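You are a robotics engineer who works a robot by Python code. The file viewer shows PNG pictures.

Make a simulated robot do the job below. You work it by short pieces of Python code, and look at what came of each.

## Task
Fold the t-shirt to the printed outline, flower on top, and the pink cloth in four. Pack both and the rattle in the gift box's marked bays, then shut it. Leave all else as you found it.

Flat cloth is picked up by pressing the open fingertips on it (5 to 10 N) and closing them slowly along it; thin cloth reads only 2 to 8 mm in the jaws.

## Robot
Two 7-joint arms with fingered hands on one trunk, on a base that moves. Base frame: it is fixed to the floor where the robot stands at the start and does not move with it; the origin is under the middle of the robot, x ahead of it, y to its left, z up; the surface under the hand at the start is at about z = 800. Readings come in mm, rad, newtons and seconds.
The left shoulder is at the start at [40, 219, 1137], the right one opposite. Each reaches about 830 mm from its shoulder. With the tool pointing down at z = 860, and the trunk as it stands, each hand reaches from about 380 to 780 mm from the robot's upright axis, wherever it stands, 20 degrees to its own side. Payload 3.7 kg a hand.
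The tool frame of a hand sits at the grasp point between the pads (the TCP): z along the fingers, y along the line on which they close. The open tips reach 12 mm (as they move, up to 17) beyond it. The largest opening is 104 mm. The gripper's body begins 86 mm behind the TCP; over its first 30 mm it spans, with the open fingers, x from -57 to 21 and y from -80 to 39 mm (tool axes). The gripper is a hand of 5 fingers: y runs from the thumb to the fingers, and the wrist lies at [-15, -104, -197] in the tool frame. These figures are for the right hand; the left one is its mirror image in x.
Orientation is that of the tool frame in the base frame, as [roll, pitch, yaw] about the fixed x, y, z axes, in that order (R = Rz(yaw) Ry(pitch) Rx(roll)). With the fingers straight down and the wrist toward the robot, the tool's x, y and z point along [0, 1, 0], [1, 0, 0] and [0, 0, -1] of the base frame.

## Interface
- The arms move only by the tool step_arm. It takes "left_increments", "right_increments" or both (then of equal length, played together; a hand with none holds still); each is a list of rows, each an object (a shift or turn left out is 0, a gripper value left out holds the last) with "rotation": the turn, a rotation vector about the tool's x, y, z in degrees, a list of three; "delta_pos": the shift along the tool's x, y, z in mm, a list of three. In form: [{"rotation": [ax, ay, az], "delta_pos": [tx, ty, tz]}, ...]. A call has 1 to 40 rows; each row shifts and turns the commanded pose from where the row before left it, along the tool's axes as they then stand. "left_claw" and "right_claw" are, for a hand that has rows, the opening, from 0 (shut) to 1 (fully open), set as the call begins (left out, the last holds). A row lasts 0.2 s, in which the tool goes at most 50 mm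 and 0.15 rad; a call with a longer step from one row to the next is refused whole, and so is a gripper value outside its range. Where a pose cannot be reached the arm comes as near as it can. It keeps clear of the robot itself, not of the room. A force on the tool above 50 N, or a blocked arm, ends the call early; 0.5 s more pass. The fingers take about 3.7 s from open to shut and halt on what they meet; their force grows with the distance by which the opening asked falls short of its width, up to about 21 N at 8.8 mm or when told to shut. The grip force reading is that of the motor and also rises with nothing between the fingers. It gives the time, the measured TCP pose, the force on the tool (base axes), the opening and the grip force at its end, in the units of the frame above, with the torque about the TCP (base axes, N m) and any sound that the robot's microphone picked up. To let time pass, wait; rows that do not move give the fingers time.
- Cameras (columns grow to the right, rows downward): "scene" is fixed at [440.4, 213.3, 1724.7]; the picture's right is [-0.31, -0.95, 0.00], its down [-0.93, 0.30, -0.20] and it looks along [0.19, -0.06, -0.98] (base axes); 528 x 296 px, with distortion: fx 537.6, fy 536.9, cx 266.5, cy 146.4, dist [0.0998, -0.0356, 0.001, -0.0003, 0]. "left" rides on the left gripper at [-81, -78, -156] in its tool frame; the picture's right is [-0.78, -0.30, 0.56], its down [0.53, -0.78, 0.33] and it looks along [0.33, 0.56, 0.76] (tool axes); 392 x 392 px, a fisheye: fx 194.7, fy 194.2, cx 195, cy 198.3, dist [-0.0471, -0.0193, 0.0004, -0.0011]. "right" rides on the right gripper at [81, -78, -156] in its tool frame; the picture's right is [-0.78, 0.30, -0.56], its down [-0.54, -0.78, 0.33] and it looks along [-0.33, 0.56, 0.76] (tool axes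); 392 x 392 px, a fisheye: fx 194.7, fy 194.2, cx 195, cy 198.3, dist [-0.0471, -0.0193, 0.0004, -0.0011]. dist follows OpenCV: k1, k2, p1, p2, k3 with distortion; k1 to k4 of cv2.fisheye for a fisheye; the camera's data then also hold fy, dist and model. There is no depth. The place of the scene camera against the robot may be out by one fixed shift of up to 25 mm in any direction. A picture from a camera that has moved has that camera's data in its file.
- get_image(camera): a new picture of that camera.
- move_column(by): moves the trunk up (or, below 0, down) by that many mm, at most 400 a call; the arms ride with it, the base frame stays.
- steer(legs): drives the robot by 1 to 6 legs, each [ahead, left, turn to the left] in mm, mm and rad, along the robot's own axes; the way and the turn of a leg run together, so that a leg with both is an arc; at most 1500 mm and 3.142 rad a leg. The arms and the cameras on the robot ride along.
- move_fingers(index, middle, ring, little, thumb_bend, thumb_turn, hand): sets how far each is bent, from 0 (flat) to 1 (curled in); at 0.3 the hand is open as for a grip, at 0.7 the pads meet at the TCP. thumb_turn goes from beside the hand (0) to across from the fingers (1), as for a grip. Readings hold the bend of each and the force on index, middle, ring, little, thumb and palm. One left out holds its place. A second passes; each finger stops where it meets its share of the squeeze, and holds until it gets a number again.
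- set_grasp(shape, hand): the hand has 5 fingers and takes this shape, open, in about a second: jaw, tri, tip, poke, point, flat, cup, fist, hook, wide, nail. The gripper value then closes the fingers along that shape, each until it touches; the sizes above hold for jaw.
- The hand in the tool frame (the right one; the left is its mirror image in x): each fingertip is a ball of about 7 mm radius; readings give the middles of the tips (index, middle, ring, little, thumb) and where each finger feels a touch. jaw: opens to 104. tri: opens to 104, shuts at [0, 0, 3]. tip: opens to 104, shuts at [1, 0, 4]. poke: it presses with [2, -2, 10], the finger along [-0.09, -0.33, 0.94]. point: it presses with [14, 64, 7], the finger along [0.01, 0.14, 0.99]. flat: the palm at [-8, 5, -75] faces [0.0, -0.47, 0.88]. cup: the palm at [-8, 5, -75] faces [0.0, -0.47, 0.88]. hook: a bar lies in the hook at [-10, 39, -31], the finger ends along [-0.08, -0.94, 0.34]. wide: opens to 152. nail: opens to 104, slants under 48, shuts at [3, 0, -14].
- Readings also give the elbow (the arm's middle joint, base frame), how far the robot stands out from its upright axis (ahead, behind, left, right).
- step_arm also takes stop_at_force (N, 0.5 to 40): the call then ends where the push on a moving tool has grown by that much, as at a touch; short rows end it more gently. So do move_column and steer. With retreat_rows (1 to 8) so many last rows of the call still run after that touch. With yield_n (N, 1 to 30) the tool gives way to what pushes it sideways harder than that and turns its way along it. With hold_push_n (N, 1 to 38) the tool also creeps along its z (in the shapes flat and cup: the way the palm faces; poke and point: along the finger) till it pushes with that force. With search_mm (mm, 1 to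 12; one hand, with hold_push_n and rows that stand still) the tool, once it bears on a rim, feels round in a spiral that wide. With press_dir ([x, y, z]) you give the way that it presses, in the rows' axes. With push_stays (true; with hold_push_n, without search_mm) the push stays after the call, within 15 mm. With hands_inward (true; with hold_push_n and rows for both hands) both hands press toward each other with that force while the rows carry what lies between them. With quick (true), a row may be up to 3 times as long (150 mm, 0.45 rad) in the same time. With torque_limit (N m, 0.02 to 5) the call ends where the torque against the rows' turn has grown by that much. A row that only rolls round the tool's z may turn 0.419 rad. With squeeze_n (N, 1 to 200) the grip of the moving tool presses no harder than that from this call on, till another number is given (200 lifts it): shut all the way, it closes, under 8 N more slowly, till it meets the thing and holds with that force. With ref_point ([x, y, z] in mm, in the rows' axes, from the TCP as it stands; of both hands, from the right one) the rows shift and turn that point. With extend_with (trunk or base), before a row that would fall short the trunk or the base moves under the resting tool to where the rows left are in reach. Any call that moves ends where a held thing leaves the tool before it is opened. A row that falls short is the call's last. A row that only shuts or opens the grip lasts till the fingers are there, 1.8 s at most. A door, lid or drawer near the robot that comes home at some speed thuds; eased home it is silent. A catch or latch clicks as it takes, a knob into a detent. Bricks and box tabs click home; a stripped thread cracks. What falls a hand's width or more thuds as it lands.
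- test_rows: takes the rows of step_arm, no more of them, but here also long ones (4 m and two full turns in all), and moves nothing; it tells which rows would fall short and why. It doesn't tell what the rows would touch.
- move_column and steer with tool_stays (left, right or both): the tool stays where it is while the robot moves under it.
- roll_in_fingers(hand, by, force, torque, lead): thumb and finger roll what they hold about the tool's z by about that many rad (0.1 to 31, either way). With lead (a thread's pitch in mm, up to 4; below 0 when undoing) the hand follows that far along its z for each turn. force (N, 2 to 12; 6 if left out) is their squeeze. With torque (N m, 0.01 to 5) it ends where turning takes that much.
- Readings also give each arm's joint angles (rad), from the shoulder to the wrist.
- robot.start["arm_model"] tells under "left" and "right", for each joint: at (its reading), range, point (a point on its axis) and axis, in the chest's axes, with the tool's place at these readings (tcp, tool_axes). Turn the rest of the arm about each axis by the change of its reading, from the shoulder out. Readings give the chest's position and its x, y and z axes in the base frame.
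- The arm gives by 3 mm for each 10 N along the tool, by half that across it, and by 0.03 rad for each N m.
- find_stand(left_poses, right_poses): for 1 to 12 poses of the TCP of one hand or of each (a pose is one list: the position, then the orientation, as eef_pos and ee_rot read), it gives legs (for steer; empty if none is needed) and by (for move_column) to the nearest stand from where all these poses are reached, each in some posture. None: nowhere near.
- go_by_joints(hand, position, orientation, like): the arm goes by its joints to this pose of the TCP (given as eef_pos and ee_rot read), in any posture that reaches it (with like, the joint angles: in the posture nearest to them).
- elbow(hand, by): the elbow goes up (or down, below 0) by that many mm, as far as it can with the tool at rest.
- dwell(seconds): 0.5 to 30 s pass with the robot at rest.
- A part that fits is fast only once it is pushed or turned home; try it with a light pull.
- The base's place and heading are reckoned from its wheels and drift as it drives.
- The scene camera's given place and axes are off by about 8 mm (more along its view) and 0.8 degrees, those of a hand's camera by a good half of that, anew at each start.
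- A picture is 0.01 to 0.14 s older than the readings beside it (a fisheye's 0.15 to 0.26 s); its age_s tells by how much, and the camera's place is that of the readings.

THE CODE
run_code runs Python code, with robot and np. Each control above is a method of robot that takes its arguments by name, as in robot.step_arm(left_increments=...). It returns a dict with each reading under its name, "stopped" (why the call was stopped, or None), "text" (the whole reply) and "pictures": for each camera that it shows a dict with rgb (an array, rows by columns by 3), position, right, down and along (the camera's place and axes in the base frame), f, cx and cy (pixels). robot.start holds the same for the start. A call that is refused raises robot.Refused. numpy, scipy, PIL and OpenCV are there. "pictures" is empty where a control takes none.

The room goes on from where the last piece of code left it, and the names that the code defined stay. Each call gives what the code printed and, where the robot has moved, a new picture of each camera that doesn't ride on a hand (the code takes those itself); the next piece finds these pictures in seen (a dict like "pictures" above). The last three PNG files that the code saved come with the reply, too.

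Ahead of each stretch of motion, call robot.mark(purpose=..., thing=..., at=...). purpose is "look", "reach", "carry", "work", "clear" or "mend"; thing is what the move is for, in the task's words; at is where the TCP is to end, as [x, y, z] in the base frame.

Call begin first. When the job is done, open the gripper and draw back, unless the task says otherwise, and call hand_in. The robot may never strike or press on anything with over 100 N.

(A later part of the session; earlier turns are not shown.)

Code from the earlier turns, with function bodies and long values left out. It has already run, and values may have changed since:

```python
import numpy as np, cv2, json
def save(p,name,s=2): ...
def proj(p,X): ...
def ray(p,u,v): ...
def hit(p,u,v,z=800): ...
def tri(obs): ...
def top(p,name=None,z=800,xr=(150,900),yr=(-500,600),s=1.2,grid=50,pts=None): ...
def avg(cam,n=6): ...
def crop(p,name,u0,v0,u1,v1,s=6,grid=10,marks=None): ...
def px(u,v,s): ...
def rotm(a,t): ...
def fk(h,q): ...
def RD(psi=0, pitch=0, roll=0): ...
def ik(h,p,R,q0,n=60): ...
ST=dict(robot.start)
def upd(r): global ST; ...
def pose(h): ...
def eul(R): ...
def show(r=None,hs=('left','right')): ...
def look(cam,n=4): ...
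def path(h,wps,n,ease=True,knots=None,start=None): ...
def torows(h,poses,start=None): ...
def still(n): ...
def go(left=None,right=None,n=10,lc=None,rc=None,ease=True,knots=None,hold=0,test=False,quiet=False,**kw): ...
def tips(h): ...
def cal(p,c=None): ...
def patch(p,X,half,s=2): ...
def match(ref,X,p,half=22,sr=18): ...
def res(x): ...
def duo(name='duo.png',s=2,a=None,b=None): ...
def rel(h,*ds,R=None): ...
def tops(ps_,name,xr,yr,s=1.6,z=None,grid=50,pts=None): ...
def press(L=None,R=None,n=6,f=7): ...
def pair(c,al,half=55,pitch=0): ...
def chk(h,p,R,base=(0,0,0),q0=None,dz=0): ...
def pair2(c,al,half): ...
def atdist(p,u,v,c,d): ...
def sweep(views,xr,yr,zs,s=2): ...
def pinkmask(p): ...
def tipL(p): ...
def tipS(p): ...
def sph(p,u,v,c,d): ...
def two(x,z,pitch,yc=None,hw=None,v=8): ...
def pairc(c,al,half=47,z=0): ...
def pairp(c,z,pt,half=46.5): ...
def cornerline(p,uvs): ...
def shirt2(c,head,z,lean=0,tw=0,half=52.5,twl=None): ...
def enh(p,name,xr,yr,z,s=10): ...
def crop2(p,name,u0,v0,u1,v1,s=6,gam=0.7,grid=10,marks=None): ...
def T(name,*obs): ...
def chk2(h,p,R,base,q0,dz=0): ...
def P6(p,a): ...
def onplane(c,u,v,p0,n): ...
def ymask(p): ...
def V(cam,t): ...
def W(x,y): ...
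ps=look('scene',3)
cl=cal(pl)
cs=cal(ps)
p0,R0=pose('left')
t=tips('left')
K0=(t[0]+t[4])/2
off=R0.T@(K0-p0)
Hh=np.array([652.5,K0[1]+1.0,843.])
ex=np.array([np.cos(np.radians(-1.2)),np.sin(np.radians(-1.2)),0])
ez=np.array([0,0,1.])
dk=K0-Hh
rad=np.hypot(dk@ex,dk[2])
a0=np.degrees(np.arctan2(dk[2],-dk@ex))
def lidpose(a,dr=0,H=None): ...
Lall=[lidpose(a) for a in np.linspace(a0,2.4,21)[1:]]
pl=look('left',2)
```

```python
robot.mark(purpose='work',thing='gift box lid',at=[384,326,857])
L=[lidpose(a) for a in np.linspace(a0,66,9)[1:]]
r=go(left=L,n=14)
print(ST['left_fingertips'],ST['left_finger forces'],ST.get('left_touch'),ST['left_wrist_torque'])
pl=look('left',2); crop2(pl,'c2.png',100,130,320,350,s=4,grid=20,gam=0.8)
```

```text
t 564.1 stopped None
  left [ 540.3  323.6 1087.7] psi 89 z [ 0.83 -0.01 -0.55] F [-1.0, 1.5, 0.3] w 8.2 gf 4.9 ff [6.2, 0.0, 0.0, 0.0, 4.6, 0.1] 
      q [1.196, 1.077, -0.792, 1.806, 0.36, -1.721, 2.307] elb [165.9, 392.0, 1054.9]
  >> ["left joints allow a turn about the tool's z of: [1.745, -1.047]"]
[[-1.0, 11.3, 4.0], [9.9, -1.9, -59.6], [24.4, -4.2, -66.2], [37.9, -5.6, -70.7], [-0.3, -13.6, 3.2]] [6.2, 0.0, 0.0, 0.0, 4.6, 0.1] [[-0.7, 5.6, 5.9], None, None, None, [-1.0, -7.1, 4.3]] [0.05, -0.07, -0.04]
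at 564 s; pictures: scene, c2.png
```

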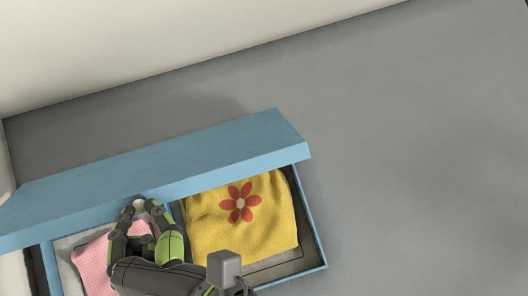

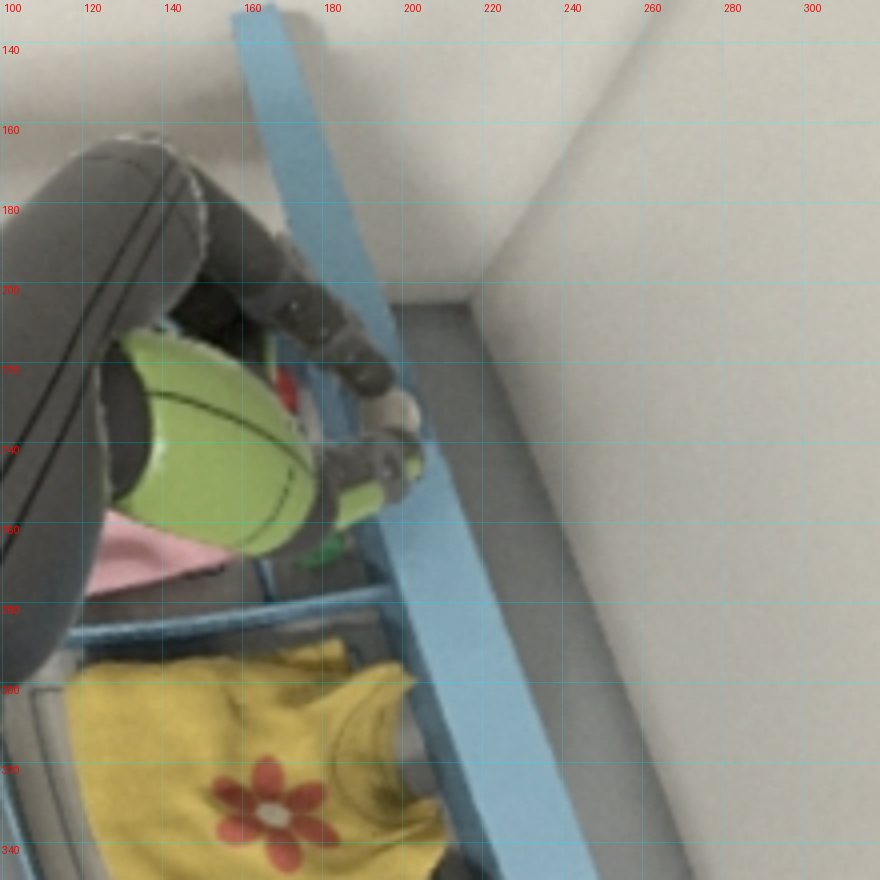

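```python
Hh[1]+=0.4
L=[lidpose(a) for a in np.linspace(66,31,9)[1:]]
r=go(left=L,n=15,lc=0,squeeze_n=10)
print(ST['left_fingertips'],ST['left_finger forces'],ST.get('left_touch'),ST['left_wrist_torque'])
pl=look('left',2); crop2(pl,'c2.png',100,130,320,350,s=4,grid=20,gam=0.8)
```

```text
t 567.8 stopped stopped in row 15 (left hand): the held thing left the tool; the commanded pose is now the measured one
  left [421.  324.3 982.9] psi 89 z [ 0.78 -0.02 -0.63] F [-0.8, -0.3, -0.1] w 0.0 gf 2.8 ff [0.0, 0.0, 0.0, 0.0, 0.0, 0.1] 
      q [0.813, 1.436, -0.784, 2.271, 0.471, -1.716, 2.679] elb [67.0, 447.0, 1073.0]
  >> ["left joints allow a turn about the tool's z of: [2.269, -0.698]", 'heard: thud', 'stopped in row 15 (left hand): the held thing left the tool; the commanded pose is now the measured one']
[[-2.8, 5.1, 4.8], [9.1, -4.0, -49.0], [25.2, -6.7, -56.5], [35.4, -7.9, -63.3], [-0.5, -6.2, 3.3]] [0.0, 0.0, 0.0, 0.0, 0.0, 0.1] [[-0.7, 5.6, 5.9], None, None, None, [-1.0, -7.1, 4.3]] [0.05, -0.08, -0.05]
at 568 s; pictures: scene, c2.png
```

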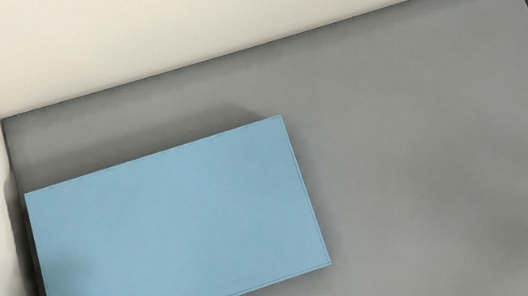

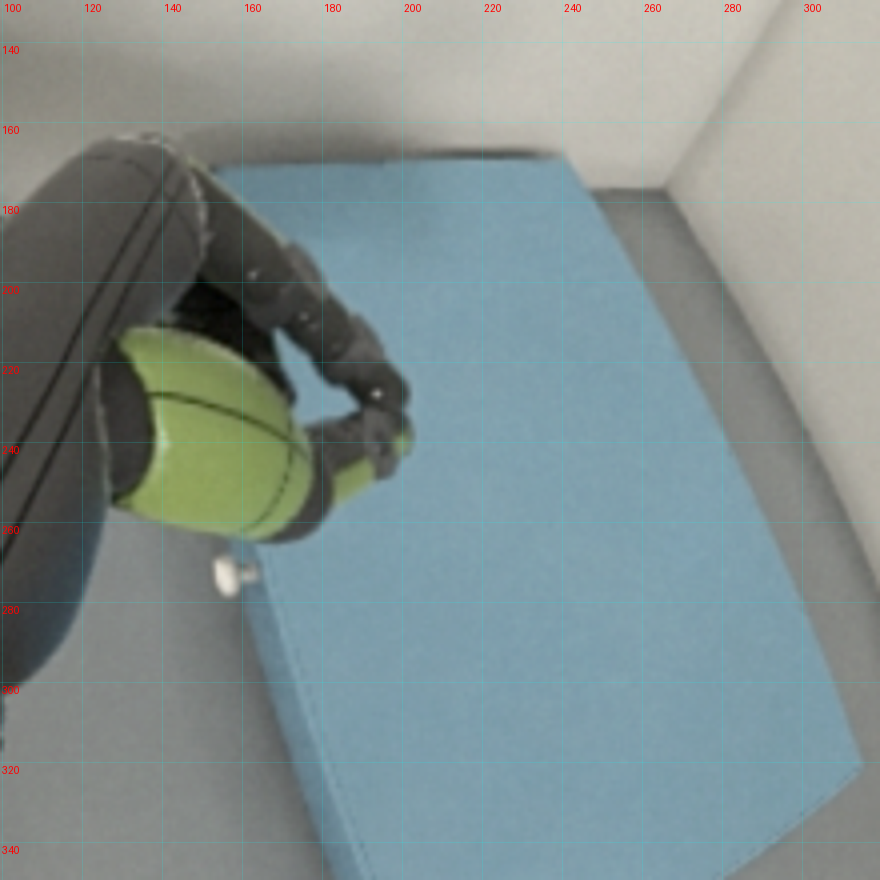

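```python
pl=look('left',4); pr=look('right',4); ps=look('scene',3); cl=cal(pl); cs=cal(ps); cr=cal(pr)
crop2(pl,'c2.png',130,240,330,392,s=6,grid=20,gam=0.7)
crop2(pr,'c3.png',10,20,120,110,s=9,grid=10,gam=0.7)
crop2(ps,'c1.png',220,95,350,296,s=5,grid=20,gam=0.9)
T('far R',(cs,280.5,114.5),(cl,315,321))
T('far L',(cs,24,193.5),(cl,240,167.5))
for uv in [(280.5,114.5),(331,264),(24,193.5)]: print(np.round(hit(cs,*uv,860),1))
```

```text
far R [652. 114. 858.] [[1.0, 0.1], [0.0, -0.7]]
far L [661. 537. 851.] [[-0.1, 0.1], [0.1, 0.0]]
[652.6 115.4 860. ]
[404.2 119.  860. ]
[659.2 533.8 860. ]
at 568 s; pictures: c2.png, c3.png, c1.png
```

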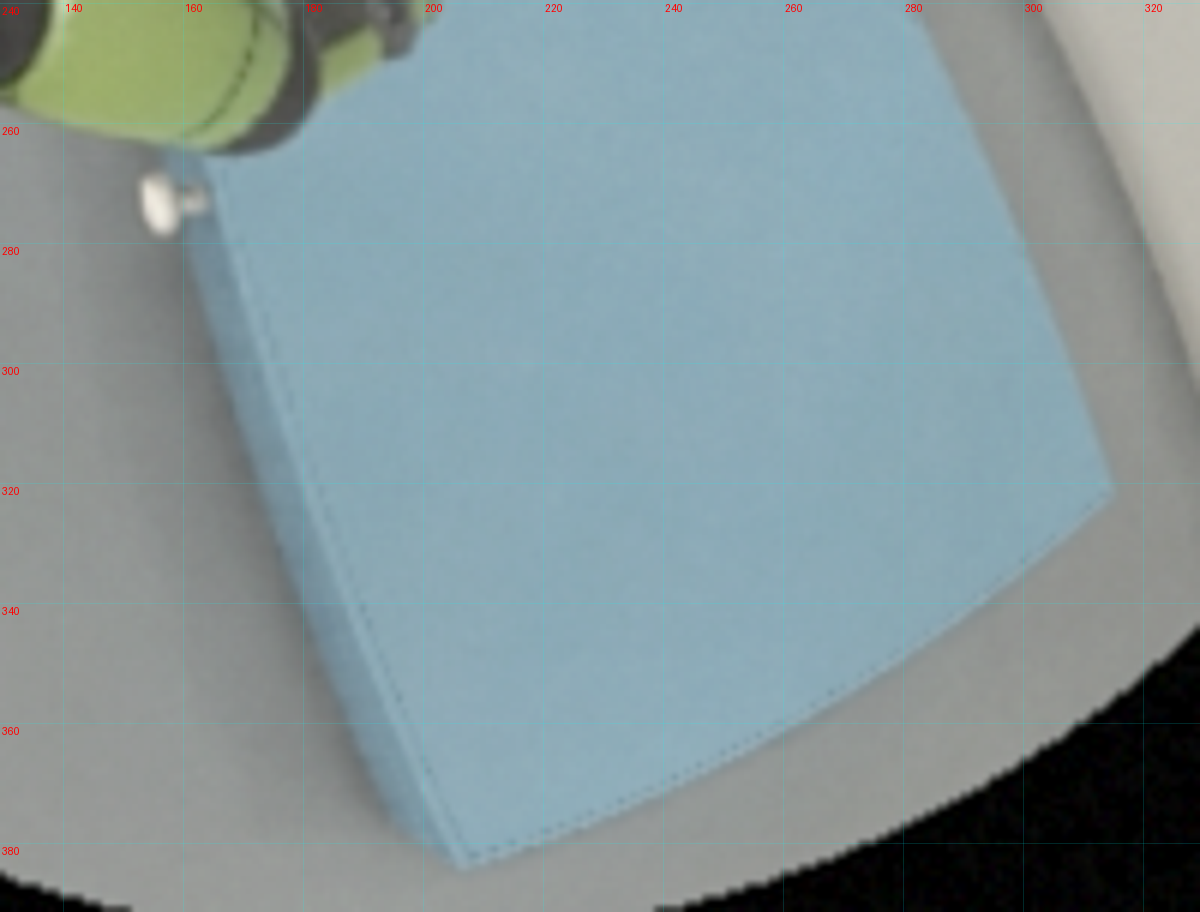

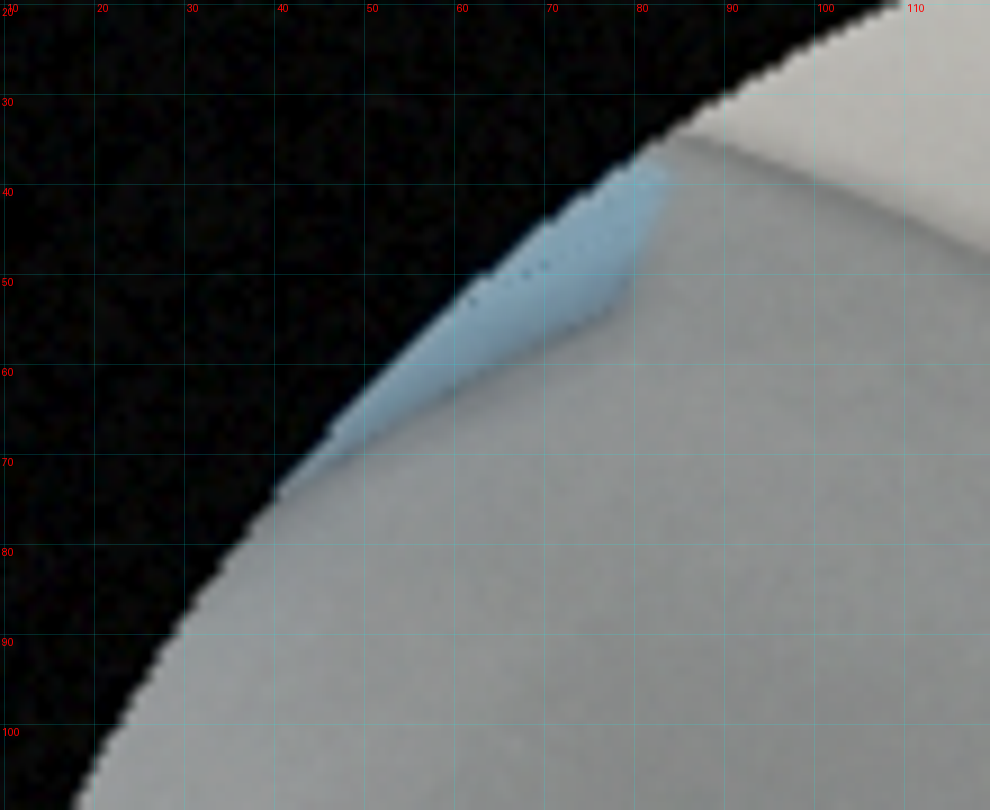

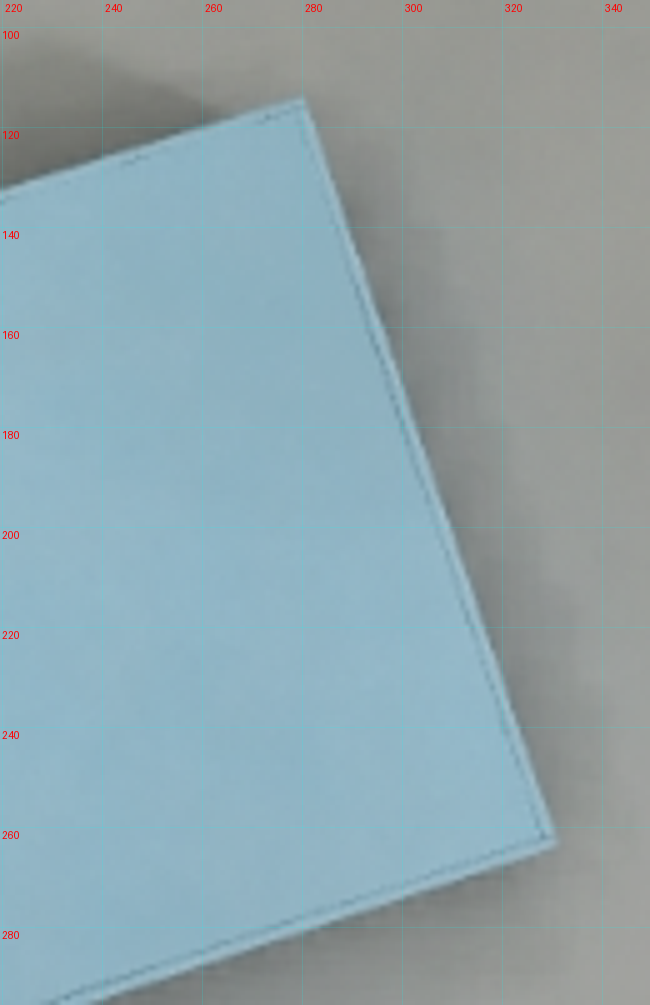

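```python
T('near R',(cs,331,263.7),(cl,207,384))
L=[((395,200,1005),RD(50,8,-28)),((370,60,1010),RD(10,15,-5))]
rt=go(left=L,n=16,test=True)
if 'every row is in reach' in rt['text']:
    robot.mark(purpose='clear',thing='gift box',at=[370,60,1010])
    r=go(left=L,n=16,lc=0.8,squeeze_n=200)
    pl=look('left',4); pr=look('right',3); ps=look('scene',3); cl=cal(pl)
    duo()
    crop2(pl,'c2.png',60,120,260,320,s=5,grid=20)
```

```text
near R [404. 119. 864.] [[0.5, 0.4], [0.4, -0.4]]
TEST every row is in reach
left fingertips at the last pose, as now bent (base frame): [[377.0, 59.0, 1006.0], [352.0, 70.0, 1055.0], [345.0, 86.0, 1060.0], [341.0, 97.0, 1065.0], [365.0, 59.0, 1005.0]]
t 572.2 stopped None
  left [ 370.9   60.2 1009.4] psi 10 z [ 0.27 -0.04 -0.96] F [-0.2, -0.4, 0.1] w 90.8 gf 0.0 ff [0.1, 0.0, 0.1, 0.0, 0.0, 0.0] 
      q [1.454, 0.89, -1.14, 2.379, 0.812, -1.869, 1.541] elb [217.1, 347.0, 1085.2]
  >> ["left joints allow a turn about the tool's z of: [4.538, -1.745]"]
at 573 s; pictures: scene, duo.png, c2.png
```

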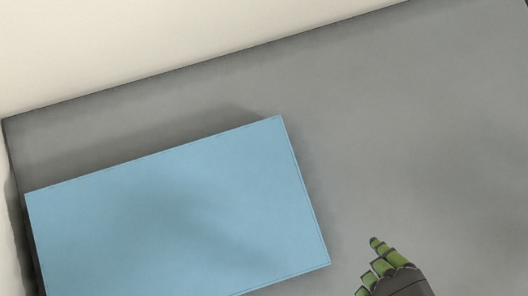

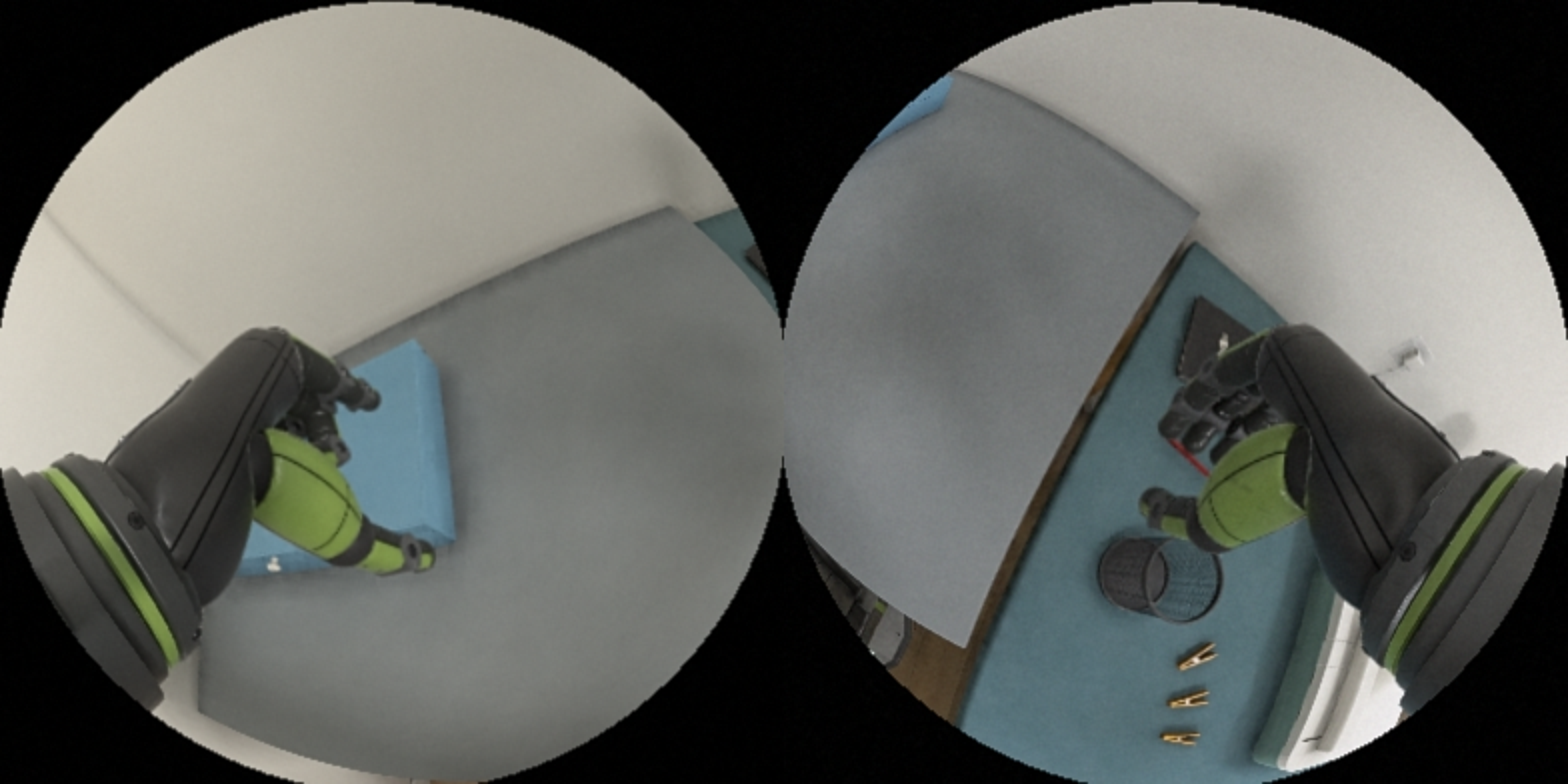

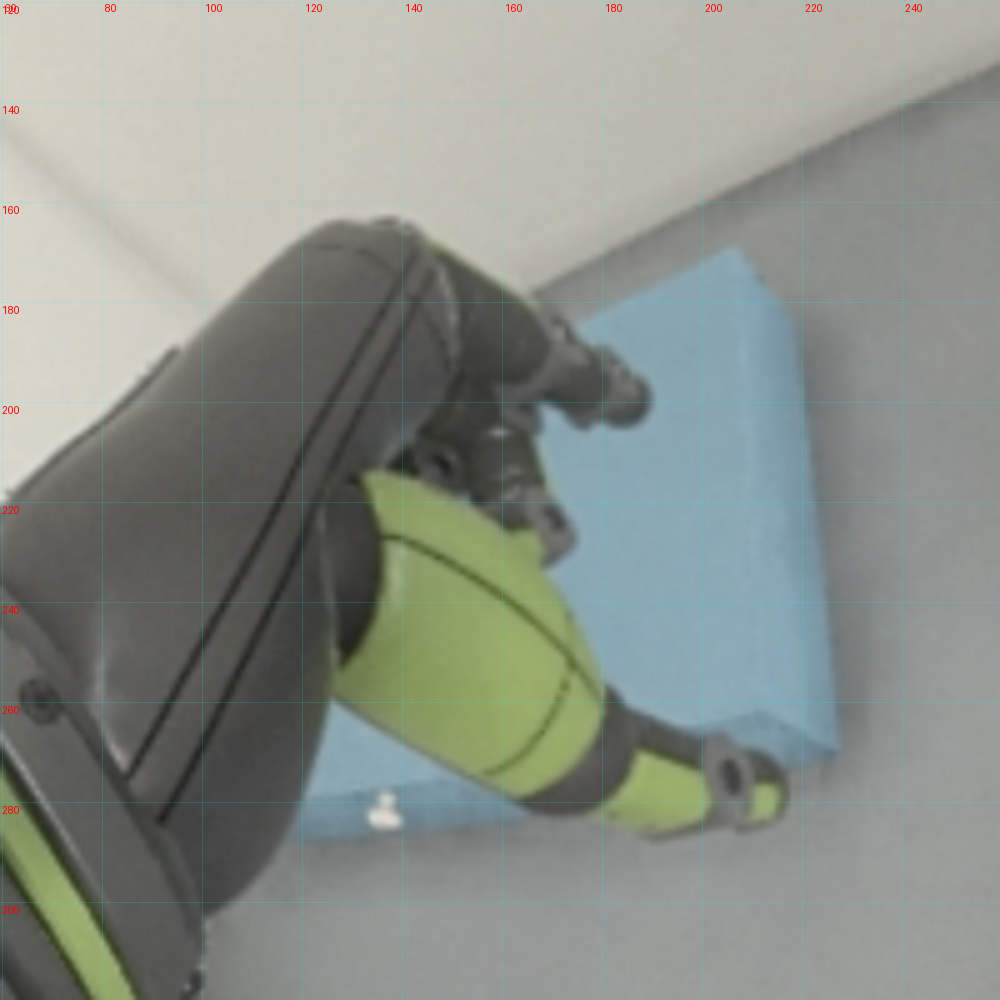

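Request:
hand_in()

```text
Handed in.
```

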